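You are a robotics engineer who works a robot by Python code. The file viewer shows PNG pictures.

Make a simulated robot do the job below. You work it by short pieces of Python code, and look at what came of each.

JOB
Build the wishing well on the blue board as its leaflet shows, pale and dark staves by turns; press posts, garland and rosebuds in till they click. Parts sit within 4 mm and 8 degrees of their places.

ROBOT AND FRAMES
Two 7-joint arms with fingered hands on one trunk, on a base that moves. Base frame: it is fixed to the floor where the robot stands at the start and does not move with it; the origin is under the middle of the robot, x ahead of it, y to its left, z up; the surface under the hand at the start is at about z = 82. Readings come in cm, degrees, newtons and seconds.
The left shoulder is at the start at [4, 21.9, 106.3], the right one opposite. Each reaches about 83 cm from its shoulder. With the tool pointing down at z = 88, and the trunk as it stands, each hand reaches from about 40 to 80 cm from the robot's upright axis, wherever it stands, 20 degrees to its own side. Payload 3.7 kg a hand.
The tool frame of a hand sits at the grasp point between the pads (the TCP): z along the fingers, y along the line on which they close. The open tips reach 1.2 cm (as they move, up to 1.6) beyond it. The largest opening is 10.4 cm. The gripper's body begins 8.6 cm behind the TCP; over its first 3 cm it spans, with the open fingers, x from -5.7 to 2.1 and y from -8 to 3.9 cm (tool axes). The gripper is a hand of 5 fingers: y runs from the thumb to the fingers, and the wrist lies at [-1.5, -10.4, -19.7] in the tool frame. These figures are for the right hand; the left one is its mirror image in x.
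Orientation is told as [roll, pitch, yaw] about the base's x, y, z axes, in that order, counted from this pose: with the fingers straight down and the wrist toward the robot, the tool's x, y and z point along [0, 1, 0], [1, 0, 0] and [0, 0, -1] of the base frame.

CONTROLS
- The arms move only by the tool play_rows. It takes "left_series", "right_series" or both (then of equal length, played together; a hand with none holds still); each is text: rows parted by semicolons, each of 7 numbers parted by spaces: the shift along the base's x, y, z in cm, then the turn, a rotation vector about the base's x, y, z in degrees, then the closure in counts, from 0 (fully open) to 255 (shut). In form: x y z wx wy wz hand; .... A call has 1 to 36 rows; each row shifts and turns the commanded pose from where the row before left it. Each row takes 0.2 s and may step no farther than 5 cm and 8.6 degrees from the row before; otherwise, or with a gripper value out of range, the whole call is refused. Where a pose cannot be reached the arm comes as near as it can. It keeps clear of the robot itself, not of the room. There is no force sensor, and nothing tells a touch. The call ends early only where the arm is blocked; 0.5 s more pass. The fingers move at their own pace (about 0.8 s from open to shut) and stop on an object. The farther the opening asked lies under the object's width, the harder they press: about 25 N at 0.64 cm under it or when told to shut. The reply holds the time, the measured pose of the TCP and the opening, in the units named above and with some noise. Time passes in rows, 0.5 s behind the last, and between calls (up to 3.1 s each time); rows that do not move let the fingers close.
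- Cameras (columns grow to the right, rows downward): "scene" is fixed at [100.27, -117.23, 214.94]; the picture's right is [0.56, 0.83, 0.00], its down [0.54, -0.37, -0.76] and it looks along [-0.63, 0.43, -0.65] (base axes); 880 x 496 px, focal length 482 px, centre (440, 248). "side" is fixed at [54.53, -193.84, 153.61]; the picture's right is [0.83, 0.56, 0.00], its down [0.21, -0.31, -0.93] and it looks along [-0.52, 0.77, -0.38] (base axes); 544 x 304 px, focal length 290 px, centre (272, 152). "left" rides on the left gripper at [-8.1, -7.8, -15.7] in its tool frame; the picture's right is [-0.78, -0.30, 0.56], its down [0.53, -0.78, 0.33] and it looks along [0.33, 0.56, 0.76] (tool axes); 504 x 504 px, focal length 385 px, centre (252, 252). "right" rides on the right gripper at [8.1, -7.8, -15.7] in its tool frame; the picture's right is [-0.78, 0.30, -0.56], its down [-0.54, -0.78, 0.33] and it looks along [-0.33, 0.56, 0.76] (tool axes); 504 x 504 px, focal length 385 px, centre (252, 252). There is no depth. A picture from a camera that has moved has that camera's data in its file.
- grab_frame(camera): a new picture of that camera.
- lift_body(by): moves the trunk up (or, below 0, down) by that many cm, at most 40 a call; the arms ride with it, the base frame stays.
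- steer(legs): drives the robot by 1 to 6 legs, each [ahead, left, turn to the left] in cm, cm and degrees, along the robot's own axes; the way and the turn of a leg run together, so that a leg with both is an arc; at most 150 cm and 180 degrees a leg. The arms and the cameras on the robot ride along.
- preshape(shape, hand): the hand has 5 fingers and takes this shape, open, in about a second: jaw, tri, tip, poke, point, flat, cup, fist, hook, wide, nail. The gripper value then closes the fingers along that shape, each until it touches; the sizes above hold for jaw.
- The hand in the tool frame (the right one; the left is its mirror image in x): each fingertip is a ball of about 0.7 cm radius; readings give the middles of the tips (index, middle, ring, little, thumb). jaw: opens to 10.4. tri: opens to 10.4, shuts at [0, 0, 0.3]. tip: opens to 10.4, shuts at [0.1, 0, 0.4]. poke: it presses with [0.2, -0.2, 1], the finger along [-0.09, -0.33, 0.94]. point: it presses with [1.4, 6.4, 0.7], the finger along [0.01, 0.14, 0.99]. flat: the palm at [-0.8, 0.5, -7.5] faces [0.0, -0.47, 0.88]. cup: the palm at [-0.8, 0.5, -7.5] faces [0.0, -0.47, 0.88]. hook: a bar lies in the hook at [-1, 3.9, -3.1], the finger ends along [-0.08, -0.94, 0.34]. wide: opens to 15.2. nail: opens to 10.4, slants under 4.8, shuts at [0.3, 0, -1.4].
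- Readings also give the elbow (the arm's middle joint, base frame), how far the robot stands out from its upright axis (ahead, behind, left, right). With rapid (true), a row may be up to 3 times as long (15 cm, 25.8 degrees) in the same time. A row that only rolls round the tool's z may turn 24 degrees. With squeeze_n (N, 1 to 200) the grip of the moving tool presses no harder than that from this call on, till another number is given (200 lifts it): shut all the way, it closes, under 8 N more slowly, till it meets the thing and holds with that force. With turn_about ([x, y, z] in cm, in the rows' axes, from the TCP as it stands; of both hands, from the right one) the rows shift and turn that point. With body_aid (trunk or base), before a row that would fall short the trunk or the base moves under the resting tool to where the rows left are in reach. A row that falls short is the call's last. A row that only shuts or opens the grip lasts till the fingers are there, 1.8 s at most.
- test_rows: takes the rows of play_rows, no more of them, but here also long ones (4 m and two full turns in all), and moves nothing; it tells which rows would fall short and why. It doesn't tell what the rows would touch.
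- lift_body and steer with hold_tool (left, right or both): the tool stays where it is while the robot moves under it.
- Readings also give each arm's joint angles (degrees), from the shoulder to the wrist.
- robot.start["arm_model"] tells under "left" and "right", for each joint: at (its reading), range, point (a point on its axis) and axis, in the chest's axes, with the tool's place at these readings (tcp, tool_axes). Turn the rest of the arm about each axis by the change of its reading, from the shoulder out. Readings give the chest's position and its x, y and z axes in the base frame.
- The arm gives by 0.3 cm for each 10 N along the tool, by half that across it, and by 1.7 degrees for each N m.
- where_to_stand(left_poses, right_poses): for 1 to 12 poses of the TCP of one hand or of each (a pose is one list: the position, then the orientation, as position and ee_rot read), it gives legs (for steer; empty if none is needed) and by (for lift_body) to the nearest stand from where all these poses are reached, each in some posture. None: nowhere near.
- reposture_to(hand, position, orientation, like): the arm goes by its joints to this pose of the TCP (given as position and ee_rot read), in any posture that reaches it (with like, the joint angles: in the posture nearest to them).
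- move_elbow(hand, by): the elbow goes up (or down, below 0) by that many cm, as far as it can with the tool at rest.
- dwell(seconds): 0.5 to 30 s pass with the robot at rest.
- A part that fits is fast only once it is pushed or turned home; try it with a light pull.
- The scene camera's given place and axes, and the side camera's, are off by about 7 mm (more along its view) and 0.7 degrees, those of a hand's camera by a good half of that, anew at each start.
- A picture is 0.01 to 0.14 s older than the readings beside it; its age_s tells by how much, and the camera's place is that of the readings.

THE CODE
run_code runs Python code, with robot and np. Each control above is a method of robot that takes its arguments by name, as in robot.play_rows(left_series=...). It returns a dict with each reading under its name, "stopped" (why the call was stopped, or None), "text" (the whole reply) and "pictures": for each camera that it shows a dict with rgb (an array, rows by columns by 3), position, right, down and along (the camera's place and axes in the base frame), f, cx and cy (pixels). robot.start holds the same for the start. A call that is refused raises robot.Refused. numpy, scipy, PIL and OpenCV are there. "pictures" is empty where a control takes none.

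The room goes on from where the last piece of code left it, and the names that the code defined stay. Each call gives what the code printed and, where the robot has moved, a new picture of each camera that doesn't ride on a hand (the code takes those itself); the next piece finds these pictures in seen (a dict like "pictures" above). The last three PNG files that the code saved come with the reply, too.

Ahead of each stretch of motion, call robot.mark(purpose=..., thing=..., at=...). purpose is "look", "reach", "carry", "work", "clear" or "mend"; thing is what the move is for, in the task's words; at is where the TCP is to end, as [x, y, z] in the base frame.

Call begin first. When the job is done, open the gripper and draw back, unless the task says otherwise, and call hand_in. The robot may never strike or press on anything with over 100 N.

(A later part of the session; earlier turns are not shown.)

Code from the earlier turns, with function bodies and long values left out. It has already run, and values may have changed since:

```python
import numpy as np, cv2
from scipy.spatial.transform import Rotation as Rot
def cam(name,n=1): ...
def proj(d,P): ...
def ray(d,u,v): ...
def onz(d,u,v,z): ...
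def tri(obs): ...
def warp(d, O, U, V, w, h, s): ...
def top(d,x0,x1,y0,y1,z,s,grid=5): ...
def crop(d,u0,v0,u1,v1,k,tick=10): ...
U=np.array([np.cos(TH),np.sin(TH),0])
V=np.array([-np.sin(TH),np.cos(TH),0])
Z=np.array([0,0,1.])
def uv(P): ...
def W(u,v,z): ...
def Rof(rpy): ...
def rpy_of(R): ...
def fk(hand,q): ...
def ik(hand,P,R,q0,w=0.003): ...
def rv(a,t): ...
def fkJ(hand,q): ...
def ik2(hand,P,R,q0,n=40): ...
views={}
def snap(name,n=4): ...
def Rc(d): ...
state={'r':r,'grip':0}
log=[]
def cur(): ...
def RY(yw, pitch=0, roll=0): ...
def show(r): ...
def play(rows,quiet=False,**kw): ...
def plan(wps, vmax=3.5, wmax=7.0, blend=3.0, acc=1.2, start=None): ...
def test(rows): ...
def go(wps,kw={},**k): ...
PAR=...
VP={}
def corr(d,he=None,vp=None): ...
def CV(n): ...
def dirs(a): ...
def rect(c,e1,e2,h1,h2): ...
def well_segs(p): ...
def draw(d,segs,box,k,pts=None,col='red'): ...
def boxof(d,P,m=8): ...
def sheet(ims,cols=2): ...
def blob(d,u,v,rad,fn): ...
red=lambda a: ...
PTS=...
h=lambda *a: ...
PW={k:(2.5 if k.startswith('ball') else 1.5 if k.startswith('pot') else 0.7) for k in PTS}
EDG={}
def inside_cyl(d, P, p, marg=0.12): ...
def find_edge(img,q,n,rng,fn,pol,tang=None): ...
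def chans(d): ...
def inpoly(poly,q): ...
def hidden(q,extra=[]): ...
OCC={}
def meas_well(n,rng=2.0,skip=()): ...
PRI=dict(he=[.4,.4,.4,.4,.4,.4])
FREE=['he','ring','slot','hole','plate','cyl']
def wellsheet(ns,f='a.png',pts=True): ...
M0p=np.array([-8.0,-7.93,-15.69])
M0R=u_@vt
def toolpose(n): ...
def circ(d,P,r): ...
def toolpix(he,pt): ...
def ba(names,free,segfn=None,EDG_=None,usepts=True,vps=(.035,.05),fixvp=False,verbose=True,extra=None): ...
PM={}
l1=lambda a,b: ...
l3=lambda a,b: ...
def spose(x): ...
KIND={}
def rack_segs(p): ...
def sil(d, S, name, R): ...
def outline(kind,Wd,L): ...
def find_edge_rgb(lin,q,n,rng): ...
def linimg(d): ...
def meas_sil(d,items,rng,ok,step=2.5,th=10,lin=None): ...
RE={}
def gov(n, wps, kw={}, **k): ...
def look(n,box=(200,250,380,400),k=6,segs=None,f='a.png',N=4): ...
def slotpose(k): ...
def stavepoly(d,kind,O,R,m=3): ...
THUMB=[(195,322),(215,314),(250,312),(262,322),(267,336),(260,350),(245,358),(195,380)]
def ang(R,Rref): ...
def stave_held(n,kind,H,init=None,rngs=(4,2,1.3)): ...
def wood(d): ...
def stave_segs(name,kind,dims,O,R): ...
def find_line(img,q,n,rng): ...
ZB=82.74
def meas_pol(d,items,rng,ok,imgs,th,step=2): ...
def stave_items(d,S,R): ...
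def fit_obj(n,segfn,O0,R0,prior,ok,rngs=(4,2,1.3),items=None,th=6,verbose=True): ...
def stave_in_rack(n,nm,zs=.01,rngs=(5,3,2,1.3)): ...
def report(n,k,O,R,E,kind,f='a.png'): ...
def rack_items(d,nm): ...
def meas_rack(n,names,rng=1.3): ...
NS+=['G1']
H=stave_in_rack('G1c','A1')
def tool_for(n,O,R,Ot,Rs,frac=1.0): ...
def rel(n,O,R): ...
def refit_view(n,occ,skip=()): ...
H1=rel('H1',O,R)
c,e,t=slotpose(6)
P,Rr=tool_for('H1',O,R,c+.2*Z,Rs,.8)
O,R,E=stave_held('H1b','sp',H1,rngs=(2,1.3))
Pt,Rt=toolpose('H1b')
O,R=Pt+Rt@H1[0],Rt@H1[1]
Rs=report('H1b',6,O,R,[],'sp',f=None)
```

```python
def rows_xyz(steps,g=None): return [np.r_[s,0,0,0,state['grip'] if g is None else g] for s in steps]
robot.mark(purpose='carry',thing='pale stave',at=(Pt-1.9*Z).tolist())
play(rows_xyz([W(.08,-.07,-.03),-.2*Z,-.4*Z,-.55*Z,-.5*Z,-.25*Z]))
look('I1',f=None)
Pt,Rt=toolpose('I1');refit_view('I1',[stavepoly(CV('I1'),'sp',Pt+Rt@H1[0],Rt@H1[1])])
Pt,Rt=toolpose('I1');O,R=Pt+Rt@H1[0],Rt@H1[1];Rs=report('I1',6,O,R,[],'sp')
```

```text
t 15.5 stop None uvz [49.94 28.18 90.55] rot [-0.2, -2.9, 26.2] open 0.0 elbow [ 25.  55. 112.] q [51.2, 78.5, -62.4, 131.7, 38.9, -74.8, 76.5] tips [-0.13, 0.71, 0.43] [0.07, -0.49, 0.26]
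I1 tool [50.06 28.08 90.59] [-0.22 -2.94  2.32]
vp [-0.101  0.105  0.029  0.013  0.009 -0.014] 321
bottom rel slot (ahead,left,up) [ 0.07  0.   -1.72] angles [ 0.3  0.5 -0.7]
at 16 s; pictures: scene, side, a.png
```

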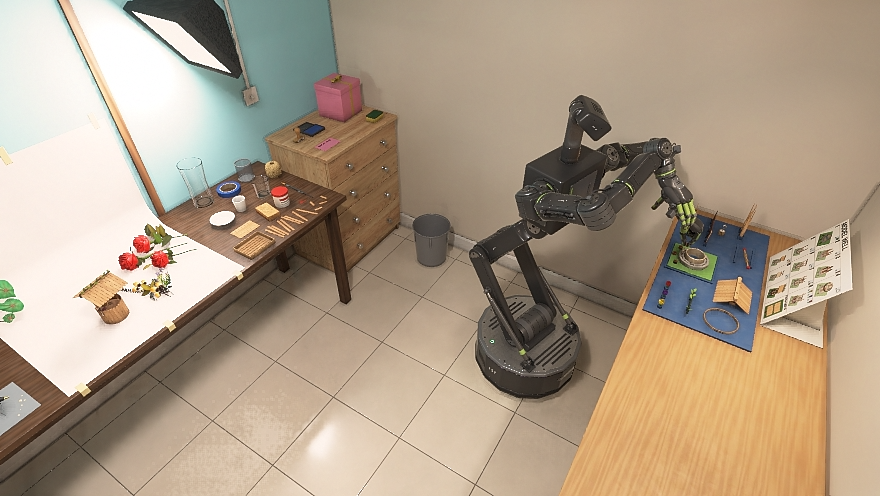

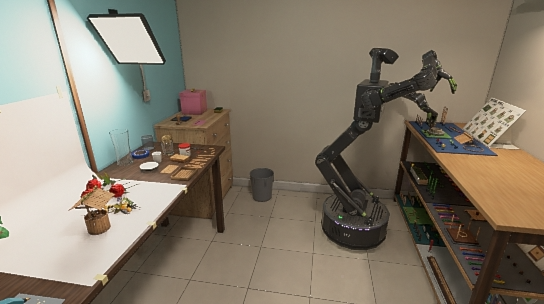

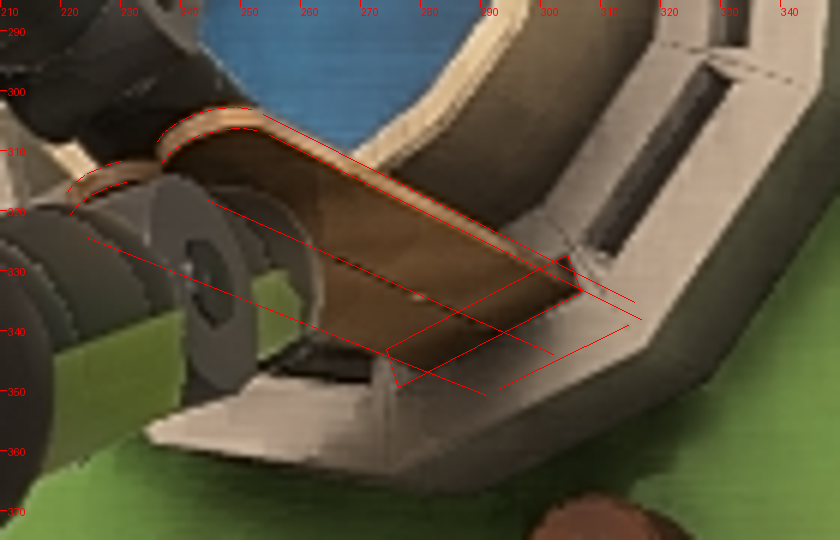

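```python
READ={'L0':[31.48,47.73,112.36],'L1':[21.73,59.08,112.41],'L2':[21.72,59.11,122.34]}
for n,i in (('L3',0),('G1',1),('G1c',2),('H1',3),('H1b',4),('I1',5)): READ[n]=log[i][1]['left_position']
def blend_read(n):
    d=views[n];R=Rc(d)@M0R.T;d['raw']=d.get('raw',d['position']);d['position']=.5*d['raw']+.5*(np.array(READ[n])+R@M0p)
for n in READ:
    old=views[n]['position'].copy();blend_read(n)
    if n in VP: VP[n]=VP[n]-np.r_[views[n]['position']-old,0,0,0]
def snap(name,n=4):
    d=cam('left',n);views[name]=d;READ[name]=state['r']['left_position'];blend_read(name);return d
def wood(d):
    a=d['rgb'].astype(float);return 1.3*(a[...,0]-a[...,1])+.4*(a[...,0]-a[...,2])
NS+=['H1b','I1']
Q=ba(NS,FREE,vps=(.05,.05))
PLACED={6:'sp'}
def stave_grasp(nm):
    O,R=spose(PAR[nm]);L=PAR[KIND[nm]][2];return O+R@[0,0,L-1.0]+.33*Z-.22*U+.04*V
def release_and_pick(n,nm,zt=93.8):
    P,R=toolpose(n);g=stave_grasp(nm)
    robot.mark(purpose='clear',thing='stave',at=[P[0],P[1],zt])
    play([[0,0,0,0,0,0,205]],quiet=True)
    robot.mark(purpose='reach',thing='pale stave' if KIND[nm]=='sp' else 'dark stave',at=g.tolist())
    gov(n,[([P[0],P[1],zt],None,200),([g[0],g[1],zt],RY(0),200),(g,None,200)],vmax=3.5,blend=2)
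release_and_pick('I1','A2')
look('G2',segs=lambda d:[it[1:3] for it in rack_items(d,'A2')])
```

```text
he [ 0.515 -0.125 -0.2   -0.049  0.651  0.127] +- [0.064 0.073 0.213 0.09  0.068 0.109]
ring [54.793 28.146  0.133 85.394  5.579] +- [0.099 0.097 0.144 0.185 0.009]
slot [4.587 2.211 0.428] +- [0.008 0.013 0.004]
hole [4.639 1.087 1.331] +- [0.011 0.016 0.012]
plate [54.804 28.132  0.202 83.678  8.144] +- [0.099 0.097 0.136 0.188 0.014]
cyl [87.365  3.649  3.259] +- [0.191 0.024 0.026]
L0 [-0.027  0.019  0.025  0.016 -0.002 -0.   ] 325 0.08 {'potL': [-0.8, -0.3]}
L1 [-0.05   0.028 -0.019  0.004  0.028  0.013] 291 0.09 {'lbl': [-0.5, 1.8]}
L2 [ 0.04  -0.023 -0.004 -0.021 -0.017  0.011] 262 0.09 {'lbr': [-0.1, 0.9]}
L3 [ 0.003 -0.056 -0.016 -0.008  0.004 -0.018] 274 0.06 {'lbl': [0.4, -1.2]}
H1 [ 0.037 -0.065 -0.017 -0.008 -0.001 -0.013] 369 0.08 {}
G1 [ 0.01   0.042 -0.006 -0.01   0.003  0.016] 297 0.12 {}
H1b [-0.001  0.045  0.054  0.028 -0.015 -0.001] 332 0.1 {}
I1 [-0.006  0.021 -0.016 -0.004  0.006 -0.008] 321 0.09 {}
{'ballR': [74.25, 36.08, 83.59], 'ballL': [71.66, 47.38, 83.48], 'potL': [49.0, 33.29, 84.82], 'potM': [47.63, 28.14, 84.8], 'gBL': [62.88, 36.36, 83.56], 'gBR': [63.02, 19.96, 83.49], 'lbl': [81.66, 48.98, 82.3], 'lbr': [81.1, 7.71, 82.37], 'bFL': [44.38, 63.86, 82.59]}
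t 19.4 stop None uvz [49.2  47.36 89.56] rot [-0.1, 0.3, 24.1] open 2.14 elbow [ 14.  59. 122.] q [46.0, 106.9, -69.5, 116.0, 62.6, -35.0, 46.6] tips [0.01, 1.88, 0.46] [0.01, -1.9, 0.33]
G2 tool [49.32 47.27 89.54] [0.   0.34 0.2 ]
at 19 s; pictures: scene, side, a.png
```

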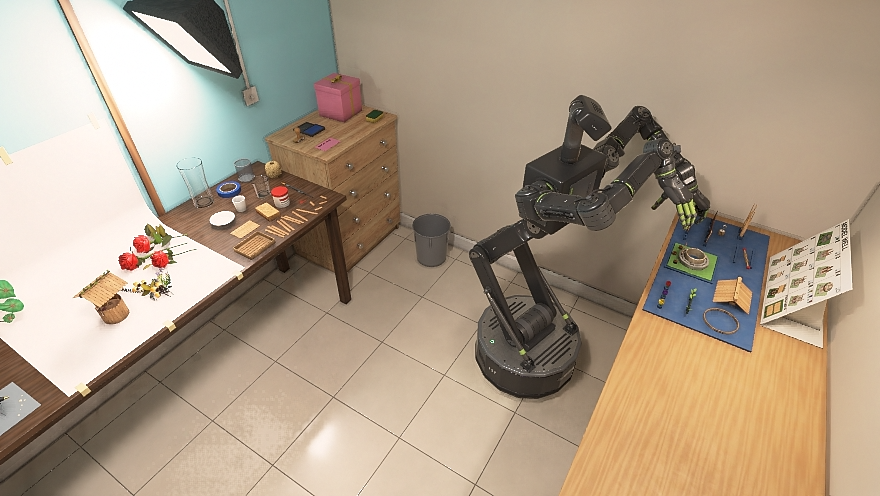

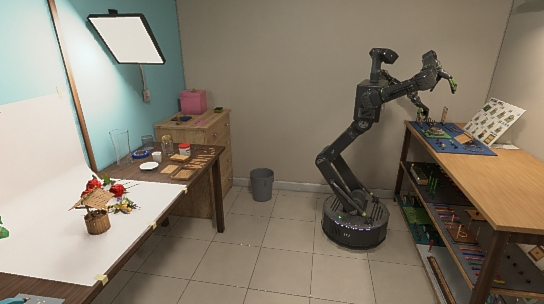

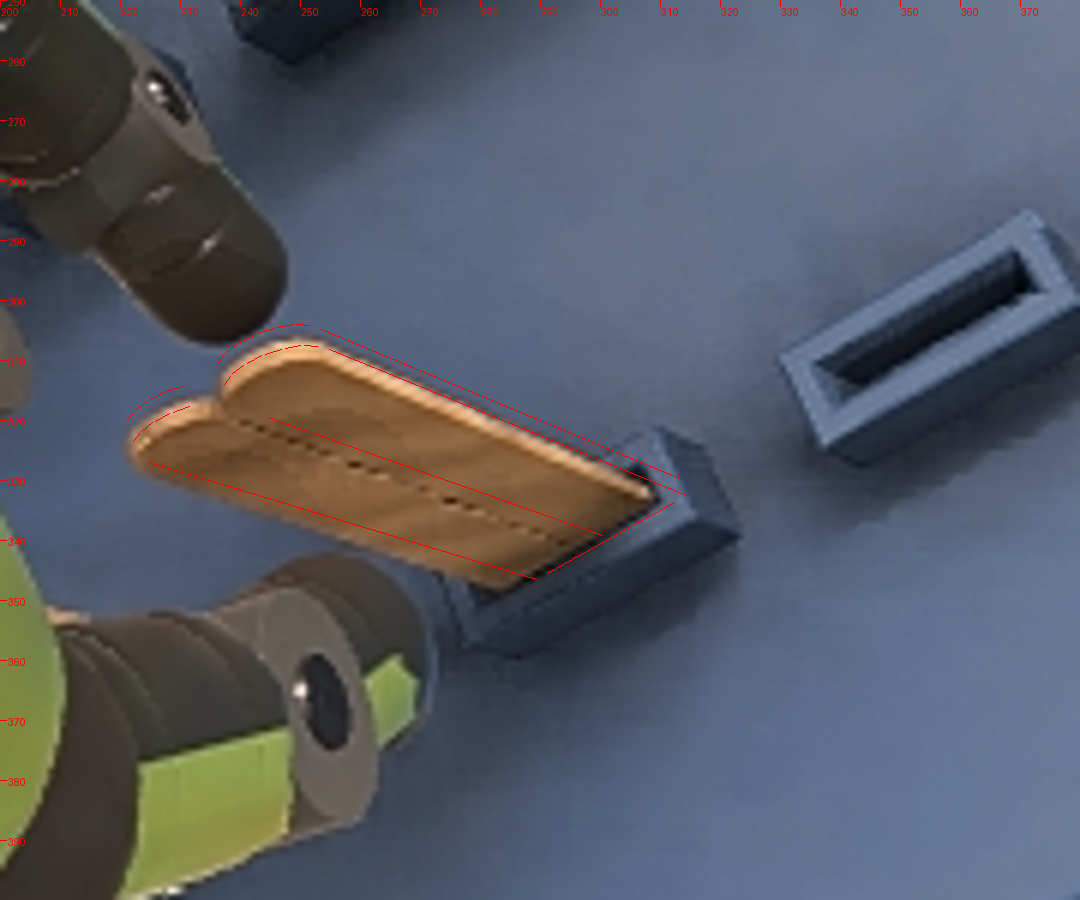

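```python
PAR['rack']=np.array([49.5,57.45,42.93,4.3,0.1,82.5,.75,2.85,1.05,2.25,.45]) # uA,uB,v0,pitch,turn,zboard,height,outer w,t, inner w,t
def rack_c(p,nm):
    r=p['rack'];e,t=dirs(r[4]);return W(r[0] if nm[0]=='A' else r[1],r[2]+(0 if nm[0]=='A' else (r[1]-r[0])*np.radians(r[4])),r[5])+t*r[3]*(int(nm[1])-1),e,t
def rackbox_segs(p):
    S={};r=p['rack']
    for nm in KIND:
        c,e,t=rack_c(p,nm)
        for j,s in enumerate(rect(c+r[6]*Z,e,t,r[8]/2,r[7]/2)): S['rt',nm,j]=s
        for j,s in enumerate(rect(c,e,t,r[8]/2,r[7]/2)): S['rb',nm,j]=s
        for j,s in enumerate(rect(c+r[6]*Z,e,t,r[10]/2,r[9]/2)): S['ri',nm,j]=s
    return S
def all_segs(p): S=well_segs(p);S.update(rackbox_segs(p));return S
def meas_rackbox(n,names,empty=(),rng=1.5):
    d=CV(n);S=rackbox_segs(PAR);imgs=chans(d);items=[]
    for key,(A,B) in S.items():
        if key[1] not in names: continue
        nrm=np.cross(B-A,Z);nrm/=np.linalg.norm(nrm);facing=(d['position']-A)@nrm/np.linalg.norm(d['position']-A);A,B=A+(B-A)*.15,B+(A-B)*.15
        if key[0]=='rt' and facing>.15: items.append((key,A,B,nrm,('lum',-1,.7)))
        if key[0]=='rb' and facing>.15: items.append((key,A,B,nrm,('lum',1,.7)))
        if key[0]=='ri' and key[1] in empty: items.append((key,A,B,nrm,('lum',1,.7)))
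    EDG[n]=[e for e in EDG.get(n,[]) if e[0][0] not in ('rt','rb','ri')]+meas_pol(d,items,rng,lambda P,q:q.min()>4 and q.max()<500,imgs,3,step=2.5)
RV={'L1':(['A1','A2','A3','A4','B1','B2','B3','B4'],()),'L2':(['A1','A2','A3','A4','B1','B2','B3','B4','B5'],()),'L3':(['A1','A2','B1','B2'],()),'G1':(['A1','B1'],()),'H1':(['A1','A2'],('A1',)),'G2':(['A1','A2','B1'],('A1',))}
def ring_occ(n,placed=None):
    d=CV(n);o=[]
    for k,kind in (placed or PLACED).items():
        c,e,t=slotpose(k);o.append(stavepoly(d,kind,c-1.7*Z,np.stack([e,t,Z],1),5))
    return o
OCC['G2']=ring_occ('G2');NS.append('G2')
for rng in (3,2,1.3):
    meas_well('G2',rng)
    for n in RV: meas_rackbox(n,*RV[n],rng=rng)
    Q=ba(NS,FREE+['rack'],all_segs,vps=(.06,.04),verbose=rng<1.5)
draw(CV('G2'),all_segs(PAR).values(),(200,100,504,380),4.5,[e[1:3] for e in EDG['G2']]).save('a.png')
```

```text
he [ 0.518 -0.123 -0.261 -0.038  0.645  0.112] +- [0.064 0.073 0.22  0.089 0.07  0.111]
ring [54.787 28.138  0.158 85.389  5.587] +- [0.106 0.101 0.146 0.193 0.009]
slot [4.595 2.216 0.429] +- [0.008 0.013 0.004]
hole [4.641 1.1   1.336] +- [0.011 0.016 0.011]
plate [54.796 28.123  0.218 83.679  8.156] +- [0.106 0.102 0.139 0.195 0.014]
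cyl [87.37   3.646  3.259] +- [0.198 0.024 0.024]
rack [49.282 57.274 42.782  4.299  0.124 82.712  1.27   2.584  1.067  2.063
  0.471] +- [0.102 0.106 0.104 0.013 0.156 0.199 0.023 0.062 0.027 0.055 0.022]
L0 [-0.029  0.024  0.042  0.01  -0.004  0.001] 325 0.09 {'potL': [-0.8, -0.3]}
L1 [-0.07   0.047 -0.026 -0.003  0.015  0.02 ] 379 0.09 {'lbl': [-0.5, 1.8]}
L2 [ 0.036 -0.012 -0.001 -0.011 -0.008  0.013] 348 0.1 {'lbr': [-0.1, 0.8]}
L3 [-0.012 -0.036 -0.02   0.003  0.006 -0.015] 344 0.07 {'lbl': [0.4, -1.2]}
H1 [ 0.042 -0.062 -0.03  -0.001  0.001 -0.018] 408 0.09 {}
G1 [ 0.     0.064 -0.025 -0.009 -0.     0.02 ] 339 0.11 {}
H1b [ 0.003  0.049  0.046  0.019 -0.008 -0.   ] 332 0.1 {}
I1 [-0.002  0.024 -0.031 -0.001  0.005 -0.005] 321 0.09 {}
G2 [ 0.042 -0.077  0.049 -0.008 -0.003 -0.015] 316 0.09 {}
{'ballR': [74.26, 36.08, 83.59], 'ballL': [71.63, 47.39, 83.52], 'potL': [48.98, 33.28, 84.81], 'potM': [47.62, 28.13, 84.8], 'gBL': [62.87, 36.37, 83.57], 'gBR': [63.03, 19.94, 83.48], 'lbl': [81.63, 48.99, 82.35], 'lbr': [81.13, 7.68, 82.37], 'bFL': [44.34, 63.86, 82.64]}
at 19 s; pictures: a.png
```

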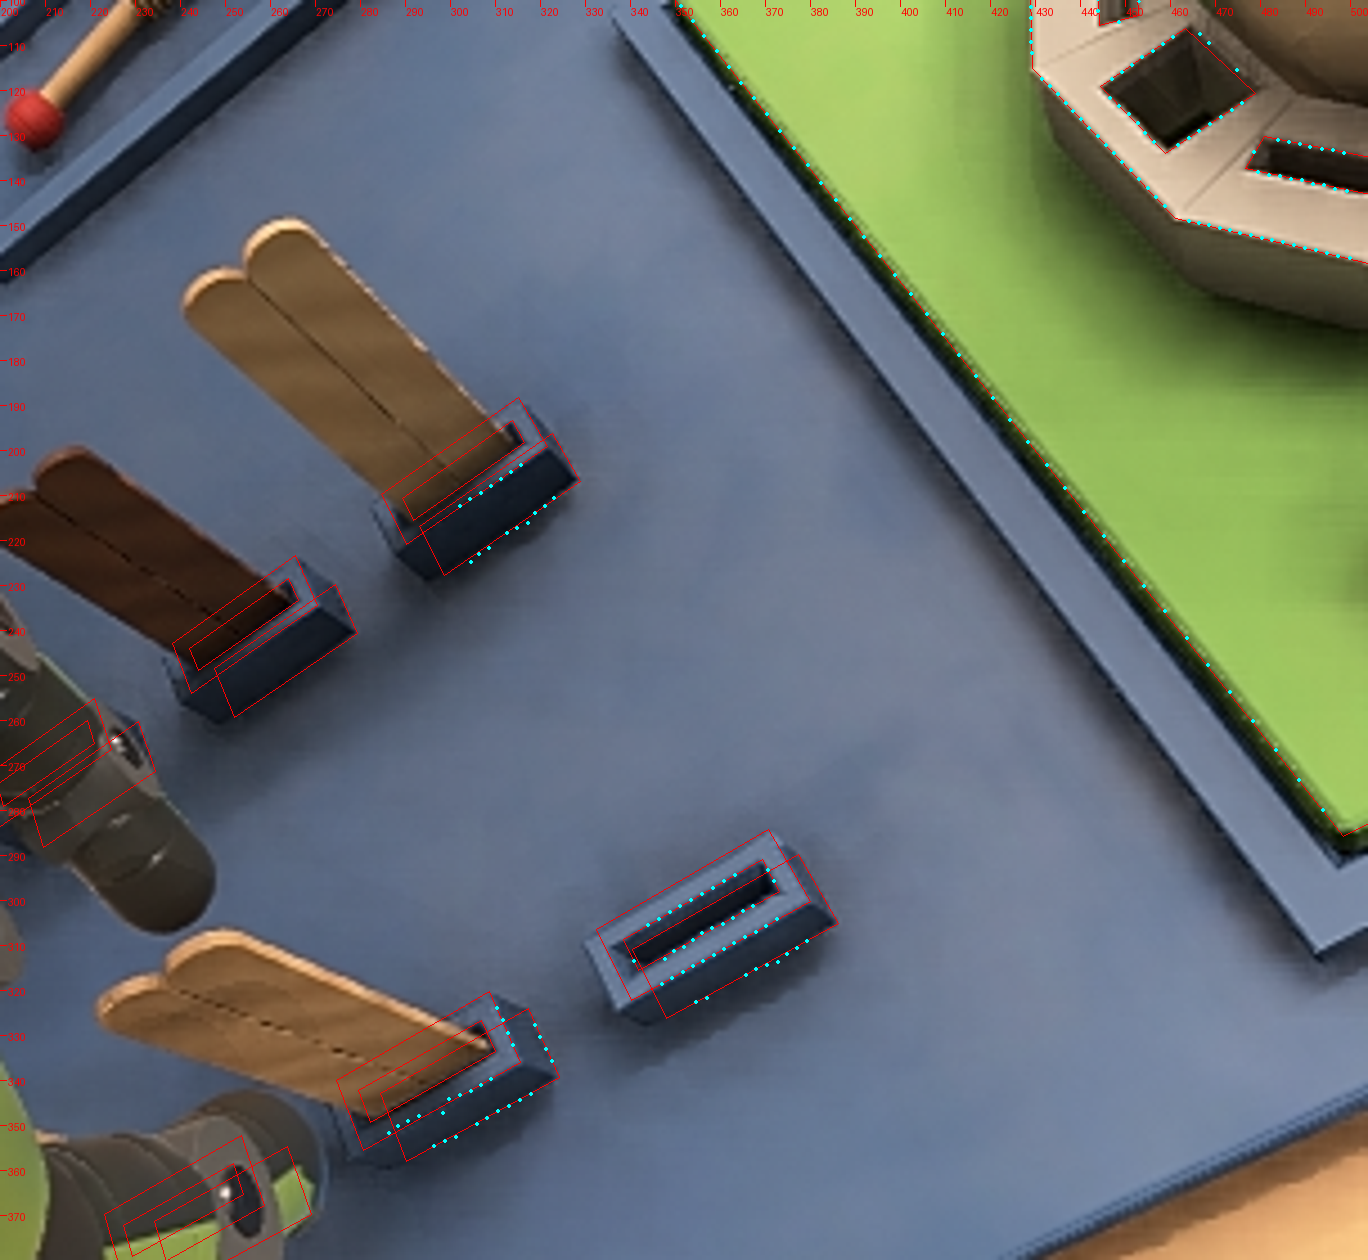

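```python
def meas_rackbox(n,names,empty=(),rng=1.5):
    d=CV(n);S=rackbox_segs(PAR);imgs=chans(d);items=[]
    for key,(A,B) in S.items():
        if key[1] not in names: continue
        nrm=np.cross(B-A,Z);nrm/=np.linalg.norm(nrm);facing=(d['position']-A)@nrm/np.linalg.norm(d['position']-A);A,B=A+(B-A)*.15,B+(A-B)*.15
        if key[0]=='rt' and (facing>.15 or (key[1] in empty and facing<-.03)): items.append((key,A,B,nrm,('lum',-1,.7)))
        if key[0]=='rb' and facing>.15: items.append((key,A,B,nrm,('lum',1,.7)))
        if key[0]=='ri' and key[1] in empty and not(key[2]==1): items.append((key,A,B,nrm,('lum',1,.7)))
    EDG[n]=[e for e in EDG.get(n,[]) if e[0][0] not in ('rt','rb','ri')]+meas_pol(d,items,rng,lambda P,q:q.min()>4 and q.max()<500,imgs,3,step=2.5)
PAR['rack'][[2,7,9]]=[42.92,2.85,2.25]
for rng in (1.5,1.2):
    for n in RV: meas_rackbox(n,*RV[n],rng=rng)
    Q=ba(NS,FREE+['rack'],all_segs,vps=(.06,.04),verbose=False)
print(PAR['rack'].round(3),PAR['ring'].round(3))
ZB=PAR['rack'][5]
def rack_prior():
    for nm in KIND:
        c=uv(rack_c(PAR,nm)[0]);PM[nm]=np.array([c[0],c[1],0,0,0]);PRI[nm]=np.array([.1,.1,.3,.7,1.5])
rack_prior()
for nm in KIND: PAR[nm]=PM[nm].copy()
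vis={'L1':['A1','A2','A3','A4','B1','B2','B3','B4'],'L2':list(KIND),'L3':['A1','B1'],'G1':['A1','B1'],'G2':['A2','B1']}
PRI['sp']=np.array([.03,.02,1]);PRI['sd']=np.array([.02,.01,1]);PM['sd']=np.array([1.93,.2,6.65]);PM['sp']=np.array([1.93,.2,7.5])
for rng in (3,2,1.3):
    for n in vis: meas_rack(n,vis[n],rng)
    ba(list(vis),['sp','sd']+list(KIND),rack_segs,RE,usepts=False,fixvp=True,verbose=rng<1.5)
Pt,Rt=toolpose('G2');O,R=spose(PAR['A2']);print('pinch point in tool frame',(Rt.T@(O+R@[0,0,6.5]-Pt)).round(2),uv(Pt).round(2))
Pt,Rt=toolpose('G1');O,R=spose(PAR['A1']);print('G1',(Rt.T@(O+R@[0,0,6.5]-Pt)).round(2))
print('H1',(H1[0]+H1[1]@[0,0,6.5]).round(2))
d=CV('G2');draw(d,[it[1:3] for nm in ('A2','B1') for it in rack_items(d,nm)]+list(rackbox_segs(PAR).values()),(200,140,400,370),5.5).save('a.png')
```

```text
[49.259 57.249 42.893  4.299  0.124 82.694  1.276  2.793  0.995  2.278
  0.481] [54.79  28.141  0.158 85.383  5.588]
sp [1.949 0.208 7.463] +- [0.01  0.007 0.022]
sd [1.933 0.213 6.971] +- [0.016 0.009 0.085]
A1 [49.364 42.943  0.25   0.927  0.49 ] +- [0.033 0.024 0.221 0.27  0.543]
A2 [49.311 47.233  0.197  1.311  0.314] +- [0.036 0.029 0.236 0.285 0.473]
A3 [49.326 51.555  0.059  1.089  0.417] +- [0.058 0.034 0.271 0.45  0.852]
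A4 [4.9325e+01 5.5831e+01 2.6000e-02 1.0380e+00 3.0500e-01] +- [0.055 0.039 0.276 0.43  0.817]
A5 [4.9302e+01 6.0124e+01 3.4000e-02 1.0790e+00 1.5600e-01] +- [0.059 0.05  0.286 0.47  1.079]
B1 [57.319 42.963  0.233  1.261  0.268] +- [0.042 0.018 0.164 0.367 0.594]
B2 [5.7306e+01 4.7209e+01 3.3000e-02 3.8600e-01 4.9100e-01] +- [0.069 0.03  0.267 0.542 1.143]
B3 [57.241 51.483  0.122  0.339  0.617] +- [0.066 0.035 0.271 0.519 1.065]
B4 [5.7266e+01 5.5791e+01 3.7000e-02 3.1200e-01 1.0400e-01] +- [0.064 0.041 0.275 0.498 1.025]
B5 [ 5.7267e+01  6.0070e+01  5.8000e-02  3.7300e-01 -1.2700e-01] +- [0.064 0.051 0.287 0.514 1.184]
L1 [-0.07   0.047 -0.024 -0.002  0.016  0.018] 449 0.16 {}
L2 [ 0.037 -0.012 -0.003 -0.01  -0.007  0.01 ] 467 0.13 {}
L3 [-0.01  -0.035 -0.021  0.004  0.006 -0.017] 193 0.14 {}
G1 [-0.     0.063 -0.025 -0.01  -0.     0.023] 208 0.17 {}
G2 [ 0.042 -0.077  0.05  -0.009 -0.003 -0.014] 248 0.1 {}
pinch point in tool frame [0.03 0.13 0.39] [49.33 47.18 89.59]
G1 [-0.14 -0.01  0.26]
H1 [-0.09  0.25  0.28]
at 19 s; pictures: a.png
```

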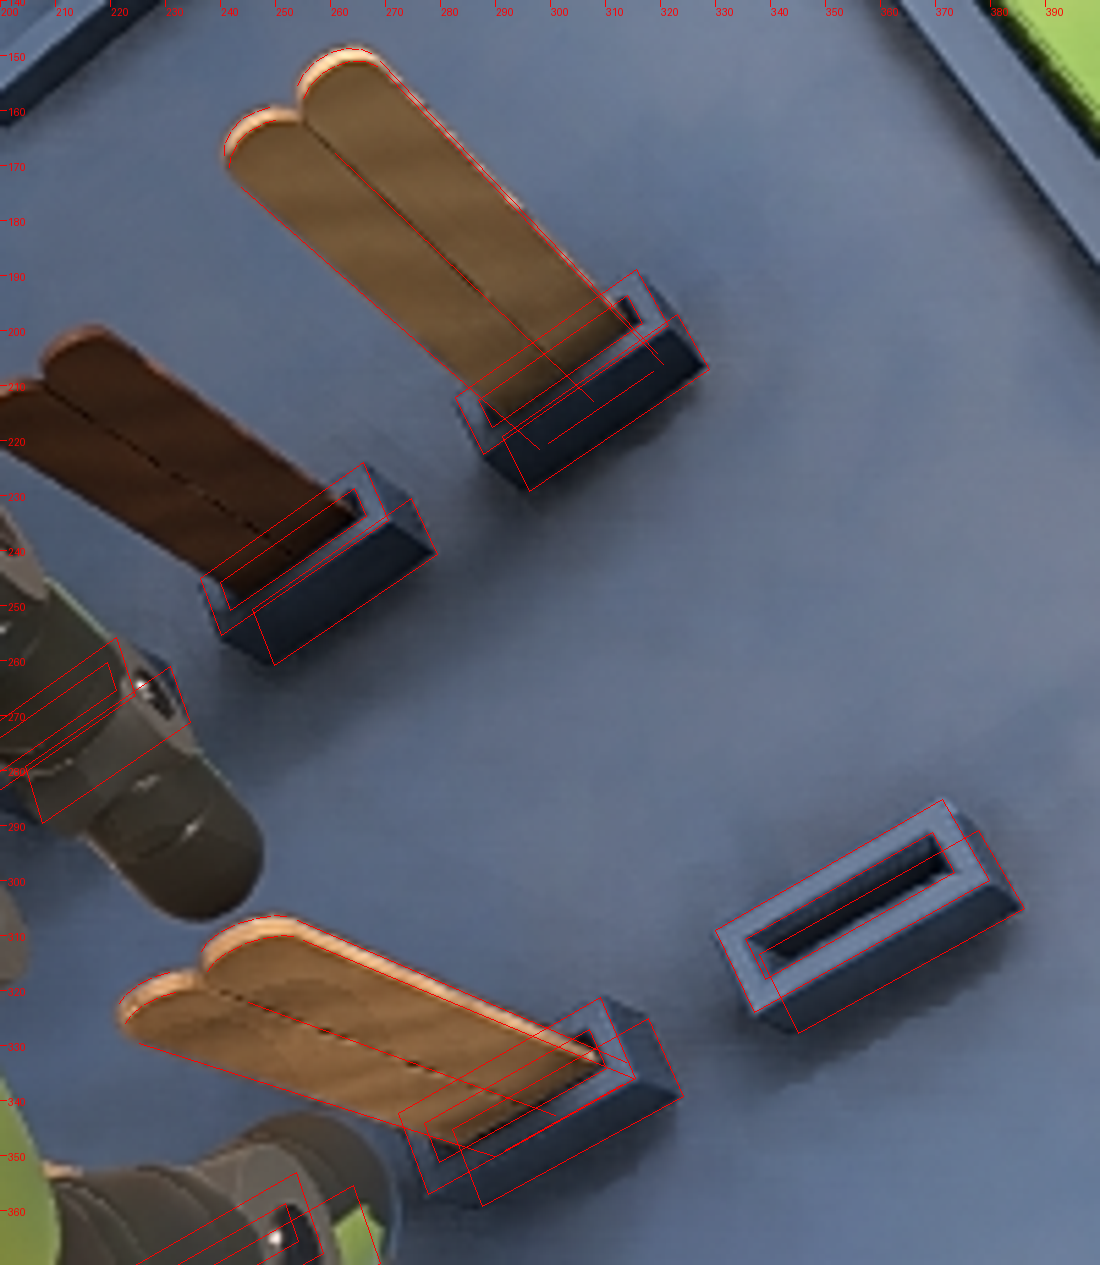

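```python
def slot_yaw(k): return {0:0,1:30,2:60,4:-60,5:-30,6:0,7:30,8:60,10:-60,11:-30}[k]+PAR['ring'][2]
def slot_R(k):
    e,t=dirs(slot_yaw(k));return np.stack([e,t,Z],1)
def grasp_and_carry(nm,k,tag,hov=1.1,zc=92.2,close=True):
    kind=KIND[nm]
    if close: play([[0,0,0,0,0,0,255]],squeeze_n=10)
    n='G'+tag+'c';snap(n);OCC[n]=ring_occ(n)
    if 'G'+tag in VP: VP[n]=VP['G'+tag]+np.r_[views['G'+tag]['position']-views[n]['position'],0,0,0]
    for rng in (3,1.5):
        meas_well(n,rng);meas_rackbox(n,[x for x in KIND if x in EMPTY or x==nm],EMPTY,rng);ba([n],[],all_segs,usepts=False,verbose=False,vps=(.06,.04))
    H=stave_in_rack(n,nm);EMPTY.append(nm);P,R=toolpose(n);print('H',H[0].round(2),'pinch',(H[0]+H[1]@[0,0,PAR[kind][2]-1]).round(2))
    c=slotpose(k)[0];O,Rs=P+R@H[0],R@H[1]
    Pt,Rt=tool_for(n,O,Rs,c+hov*Z,slot_R(k),1);zt=zc+H[0][2]
    robot.mark(purpose='carry',thing='pale stave' if kind=='sp' else 'dark stave',at=(Pt-(hov+1.75)*Z).tolist())
    gov(n,[([P[0],P[1],P[2]+2],None,None),([P[0],P[1],zt],None,None),([Pt[0],Pt[1],zt],Rt,None),(Pt,None,None)],vmax=3.5,blend=2.5)
    return H
EMPTY=['A1']
H=grasp_and_carry('A2',8,'2')
look('H2',box=(170,170,440,440),k=4,segs=lambda d:well_segs(PAR).values())
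```

```text
t 20.7 stop None uvz [49.2  47.33 89.61] rot [0.0, 0.3, 24.1] open 0.02 elbow [ 14.  59. 122.] q [46.1, 106.9, -69.4, 116.1, 62.5, -35.1, 46.6] tips [-0.2, 0.35, 0.46] [0.05, -1.0, 0.34]
fit 66 med 0.08 sd [0.03 0.06 0.01 1.03 0.4  0.9 ]
in rack [49.3  47.23 82.69] [ 0.5 -1.5 -0.9]
H [0.08 0.01 6.95] pinch [ 0.04 -0.19  0.49]
t 24.8 stop None uvz [52.63 24.48 93.29] rot [-0.3, 1.5, 85.2] open 0.02 elbow [ 38.  44. 118.] q [95.5, 50.5, -102.3, 111.5, 65.9, -107.3, 136.1] tips [-0.24, 0.09, 0.27] [0.05, -1.0, 0.34]
H2 tool [52.7  24.5  93.32] [-0.32  1.54 61.11]
at 25 s; pictures: scene, side, a.png
```

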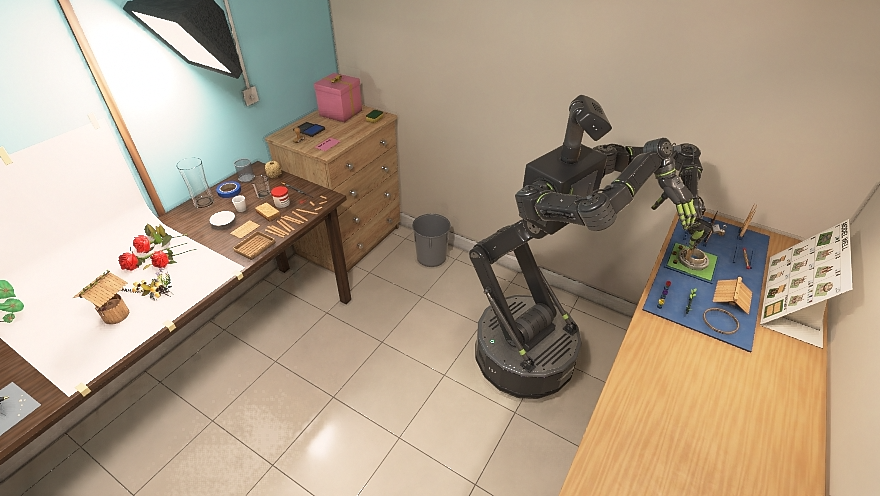

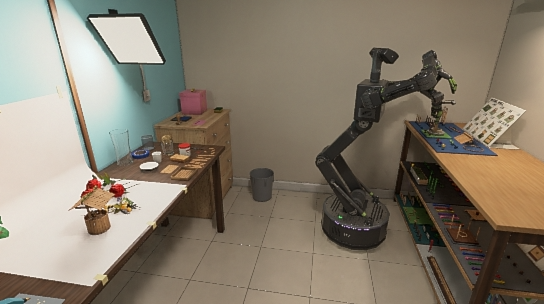

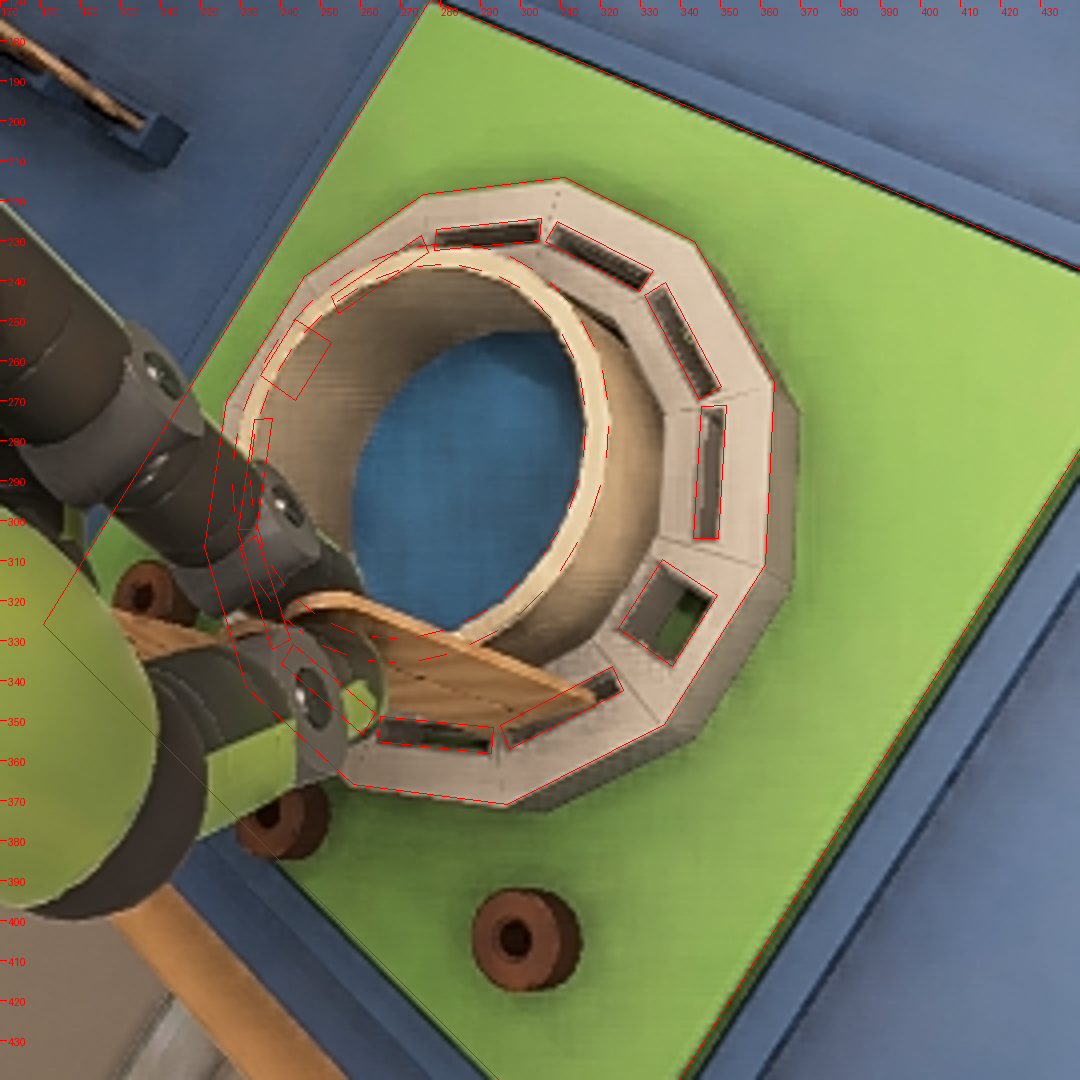

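```python
def thumb_poly(r=None):
    t=np.array((r or state['r'])['left_fingertips'][4]);off=toolpix(PAR['he'],t)-toolpix(PAR['he'],[.07,-.49,.26])
    return [tuple(np.array(p)+off) for p in [(185,325),(215,314),(250,312),(262,322),(267,336),(260,350),(245,358),(190,385)]]
def stave_held(n,kind,H,rngs=(5,3,2,1.3),yaws=(0,),show=True):
    global THUMB
    THUMB=thumb_poly();ft=state['r']['left_fingertips'];mid=(np.array(ft[0])+ft[4])/2
    Pt,Rt=toolpose(n);Op,Rp=Pt+Rt@H[0],Rt@H[1];pl=Rp.T@(Pt+Rt@[0,0,.35]-Op);pl[0]=0
    pin=Op+Rp@pl;pin=pin+Rt[:,1]*(mid[1]+.14-(pin-Pt)@Rt[:,1])
    pr=lambda O,R:np.r_[Rp.T@(O+R@pl-pin)/[.1,.1,.04],ang(R,Rp)/[5,5,15]]
    best=None
    for yw,pt in yaws:
        R0=Rp@Rot.from_euler('zy',[yw,pt],degrees=True).as_matrix();O0=pin-R0@pl
        try: O,R,E=fit_obj(n,lambda O,R:stave_segs('s',kind,PAR[kind],O,R),O0,R0,pr,lambda P,q:not inpoly(THUMB,q),rngs=rngs,verbose=False)
        except Exception as ex: continue
        S=stave_segs('s',kind,PAR[kind],O,R);q=proj(CV(n),np.array([S[e[0]] for e in E]));t=q[:,1]-q[:,0];t/=np.linalg.norm(t,axis=1)[:,None];o=np.array([e[1:3] for e in E])-q[:,0]
        e=t[:,0]*o[:,1]-t[:,1]*o[:,0];sc=np.exp(-(e/.5)**2).sum()-.5*(pr(O,R)**2).sum()
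        if best is None or sc>best[0]: best=(sc,O,R,E,pr(O,R))
    print('score',best[0].round(1),len(best[3]),'prior',best[4].round(1));return best[1:4]
GRID=[(y,p) for y in (-14,-6,2,10) for p in (-5,-2,1,4)]
def handpoly():
    off=toolpix(PAR['he'],state['r']['left_fingertips'][4])-toolpix(PAR['he'],[.07,-.49,.26])
    return [tuple(np.array(p)+off) for p in [(203,226),(256,300),(268,335),(258,353),(218,372),(192,388),(150,300)]]
O,R,E=stave_held('H2','sp',H,yaws=GRID)
OCC['H2']=ring_occ('H2')+[stavepoly(CV('H2'),'sp',O,R),handpoly()];NS.append('H2');H2=rel('H2',O,R)
PTS['potR']={'L0':(430.3,306),'H1':(393.3,326.6),'H2':(298.7,404.2)};PW['potR']=1.5
for rng in (1.5,1.2):
    meas_well('H2',rng);Q=ba(NS,FREE+['rack'],all_segs,vps=(.06,.04),verbose=rng<1.3)
O,R,E=stave_held('H2','sp',H,yaws=GRID);Rs=report('H2',8,O,R,E,'sp',f=None)
sheet([state['im'],state['im2'],crop(views['G2c'],210,285,350,375,6),crop(views['H2'],210,285,350,375,6)]).save('a.png')
```

```text
score 94.7 109 prior [-0.2 -0.5 -0.2  0.   0.5 -0.6]
he [ 0.524 -0.127 -0.323 -0.021  0.643  0.133] +- [0.063 0.063 0.124 0.079 0.065 0.107]
ring [54.757 28.111  0.109 85.43   5.589] +- [0.05  0.051 0.138 0.123 0.009]
slot [4.595 2.218 0.43 ] +- [0.008 0.012 0.004]
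hole [4.651 1.082 1.336] +- [0.01  0.014 0.01 ]
plate [54.758 28.096  0.177 83.734  8.155] +- [0.05  0.051 0.133 0.124 0.013]
cyl [87.395  3.658  3.266] +- [0.129 0.021 0.022]
rack [49.23  57.221 42.866  4.299  0.098 82.747  1.275  2.793  0.996  2.278
  0.481] +- [0.056 0.061 0.057 0.013 0.151 0.133 0.023 0.029 0.016 0.07  0.028]
L0 [-0.025  0.015  0.039  0.008 -0.004 -0.002] 325 0.09 {'potL': [-0.8, -0.3]}
L1 [-0.065  0.046 -0.026 -0.002  0.015  0.016] 379 0.09 {'lbl': [-0.5, 1.8]}
L2 [ 0.041 -0.014 -0.003 -0.011 -0.008  0.008] 356 0.09 {'lbr': [-0.1, 0.8]}
L3 [-0.012 -0.031 -0.022  0.005  0.006 -0.019] 344 0.08 {'lbl': [0.4, -1.2]}
H1 [ 0.035 -0.064 -0.032  0.001  0.004 -0.02 ] 420 0.09 {}
G1 [-0.002  0.067 -0.025 -0.01  -0.001  0.02 ] 340 0.11 {}
H1b [-0.004  0.049  0.045  0.022 -0.006 -0.006] 332 0.12 {}
I1 [-0.008  0.024 -0.032  0.004  0.009 -0.011] 321 0.09 {}
G2 [ 0.043 -0.072  0.047 -0.008 -0.005 -0.017] 332 0.11 {}
H2 [ 0.012  0.004  0.014 -0.003 -0.01   0.032] 355 0.1 {}
{'ballR': [74.24, 36.05, 83.64], 'ballL': [71.61, 47.36, 83.57], 'potL': [48.95, 33.26, 84.86], 'potM': [47.58, 28.11, 84.84], 'gBL': [62.84, 36.34, 83.62], 'gBR': [63.0, 19.91, 83.53], 'lbl': [81.61, 48.95, 82.4], 'lbr': [81.08, 7.64, 82.42], 'bFL': [44.33, 63.84, 82.68], 'potR': [49.0, 22.9, 84.89]}
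score 95.0 109 prior [-0.2 -0.5 -0.2  0.   0.5 -0.6]
bottom rel slot (ahead,left,up) [-0.16 -0.    0.96] angles [ 0.3  2.3 -9.7]
at 25 s; pictures: a.png
```

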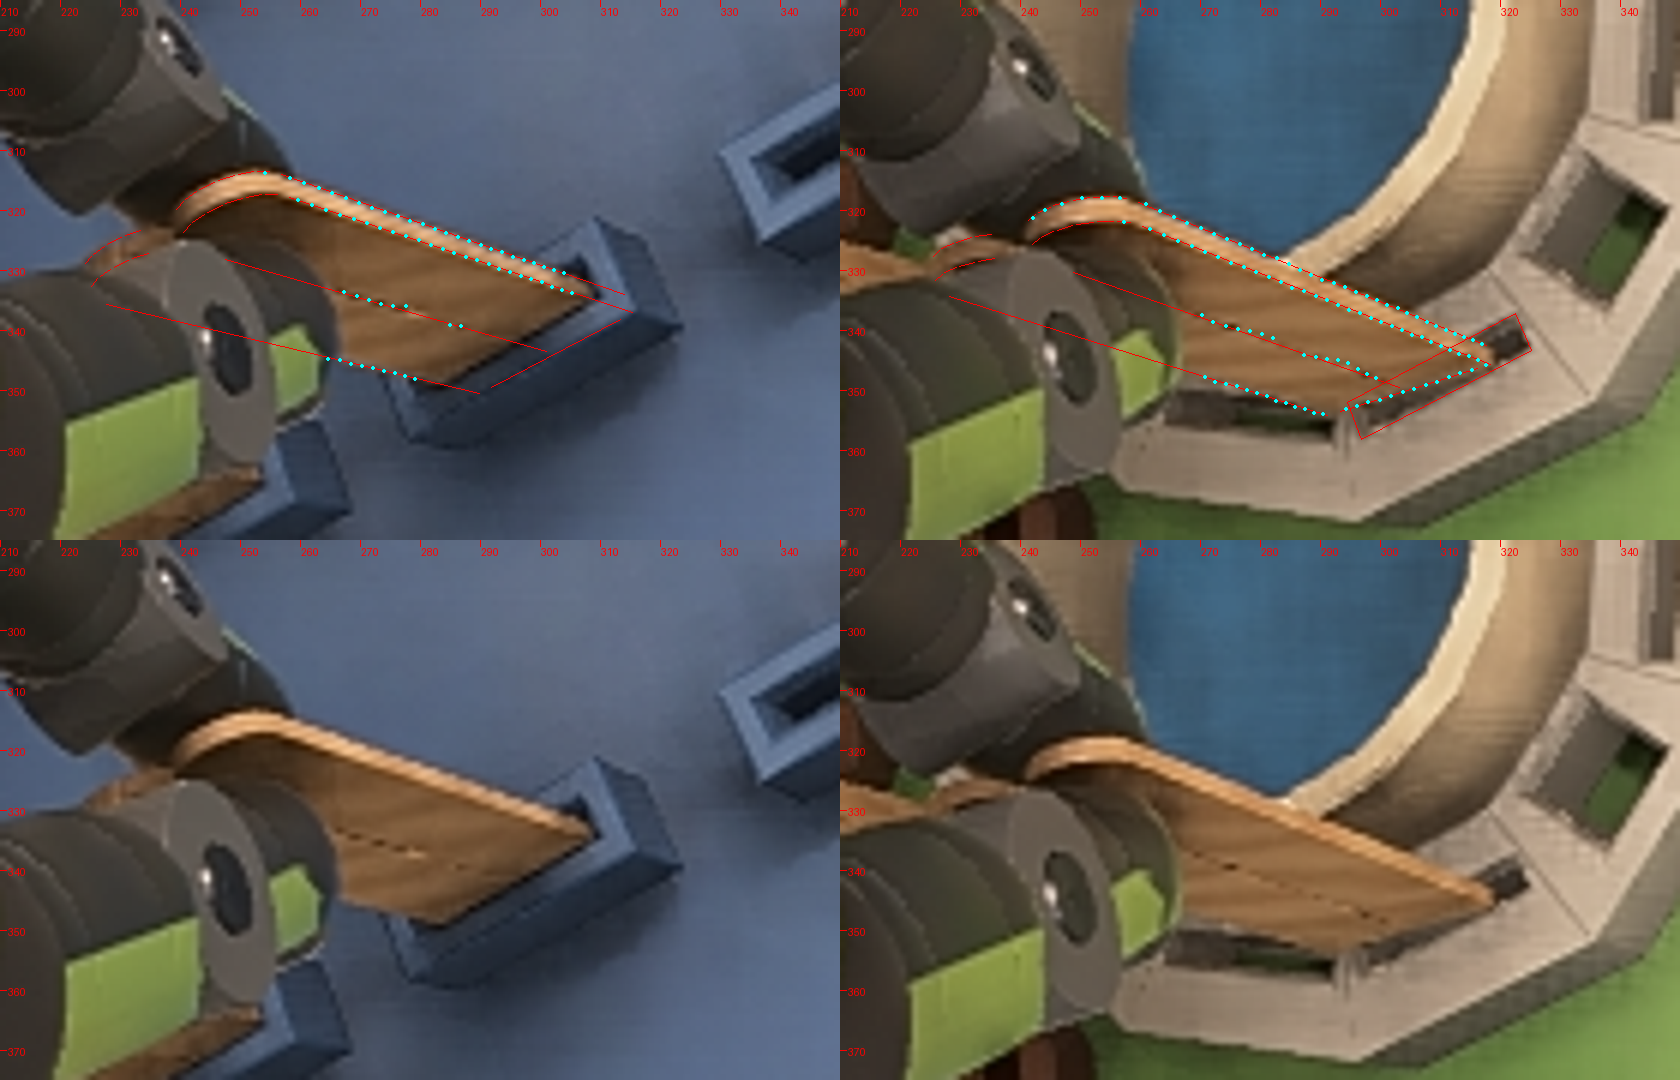

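```python
ZB=PAR['rack'][5]
def align(n,k,kind,O,R,tag,h=.3,frac=1.0):
    Hh=rel(n,O,R);c=slotpose(k)[0];P,Rr=tool_for(n,O,R,c+h*Z,slot_R(k),frac)
    gov(n,[(P,Rr,None)],vmax=1.0,wmax=5)
    return recheck(tag,k,kind,Hh)
def recheck(tag,k,kind,Hh,refit=True):
    snap(tag);Pt,Rt=toolpose(tag);refit_view(tag,ring_occ(tag)+[stavepoly(CV(tag),kind,Pt+Rt@Hh[0],Rt@Hh[1]),handpoly()])
    Pt,Rt=toolpose(tag);O,R=Pt+Rt@Hh[0],Rt@Hh[1];print('as held before: ',end='');report(tag,k,O,R,[],kind,f=None);i0=state['im2']
    if refit:
        O2,R2,E=stave_held(tag,kind,Hh,rngs=(2,1.3),yaws=[(0,0)]);print('refit: ',end='');report(tag,k,O2,R2,E,kind,f=None)
        sheet([i0,state['im2']]).save('a.png');return O,R,O2,R2
    i0.save('a.png');return O,R,O,R
O,R,O2,R2=align('H2',8,'sp',O,R,'H2b')
```

```text
t 25.8 stop None uvz [52.5  24.46 92.72] rot [-0.6, -0.7, 94.8] open 0.02 elbow [ 39.  42. 120.] q [100.5, 45.9, -110.3, 108.2, 72.4, -107.4, 147.2] tips [-0.27, 0.22, 0.43] [-0.12, -0.92, 0.28]
vp [ 0.011 -0.077 -0.052 -0.032 -0.001  0.022] 382
as held before: bottom rel slot (ahead,left,up) [0.   0.1  0.27] angles [ 0.3  0.2 -0. ]
score 88.6 102 prior [-0.4 -0.2 -0.1 -0.   0.1 -0. ]
refit: bottom rel slot (ahead,left,up) [-0.    0.09  0.27] angles [ 0.2  0.8 -0.3]
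at 26 s; pictures: scene, side, a.png
```

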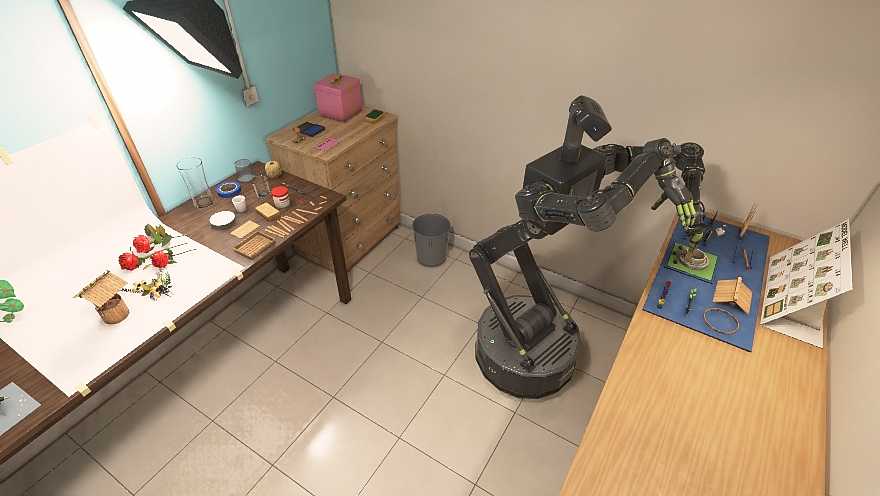

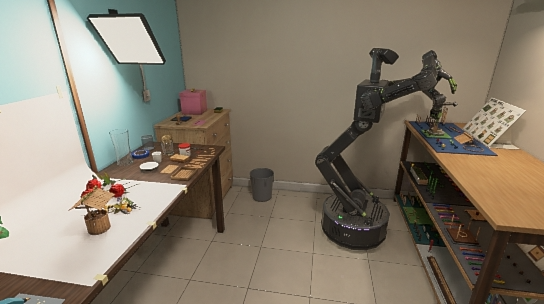

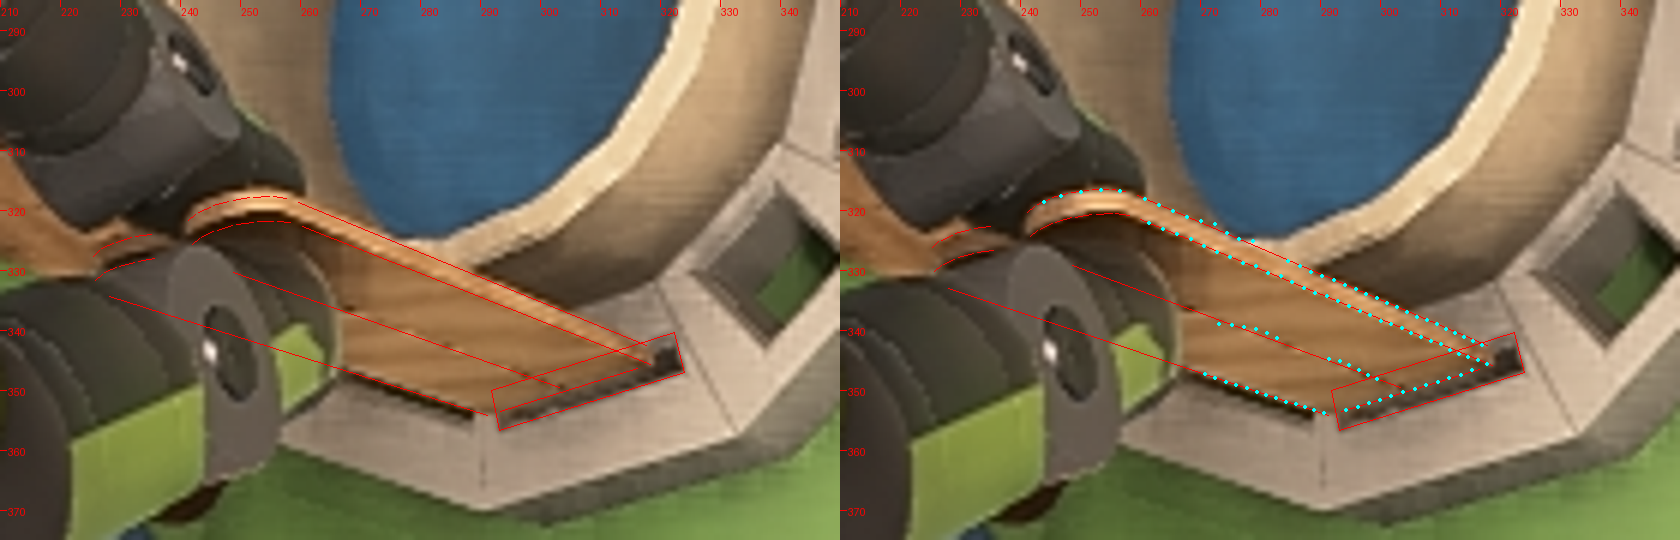

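```python
def insert(n,k,kind,O,R,tag,depth=1.7):
    Hh=rel(n,O,R);c=slotpose(k)[0];dl=c-O;hgt=-dl[2];dl[2]=0
    tot=hgt+depth;st=[dl-(hgt-.22)*Z if hgt>.25 else dl-.02*Z];rem=tot+st[0][2]
    st+=[-rem*f*Z for f in (.11,.2,.29,.27,.13)]
    play(rows_xyz(st));return recheck(tag,k,kind,Hh,refit=False)
O,R,_,_=insert('H2b',8,'sp',O2,R2,'I2')
```

```text
t 27.4 stop None uvz [52.5  24.37 90.71] rot [-0.7, -0.7, 94.8] open 0.02 elbow [ 39.  42. 120.] q [99.9, 44.6, -114.3, 107.3, 71.5, -103.4, 148.9] tips [-0.3, 0.04, 0.3] [-0.27, -0.67, 0.18]
vp [ 0.057  0.004  0.037 -0.034 -0.01   0.019] 364
as held before: bottom rel slot (ahead,left,up) [-0.01 -0.04 -1.61] angles [-0.1  0.7 -0.4]
at 27 s; pictures: scene, side, a.png
```

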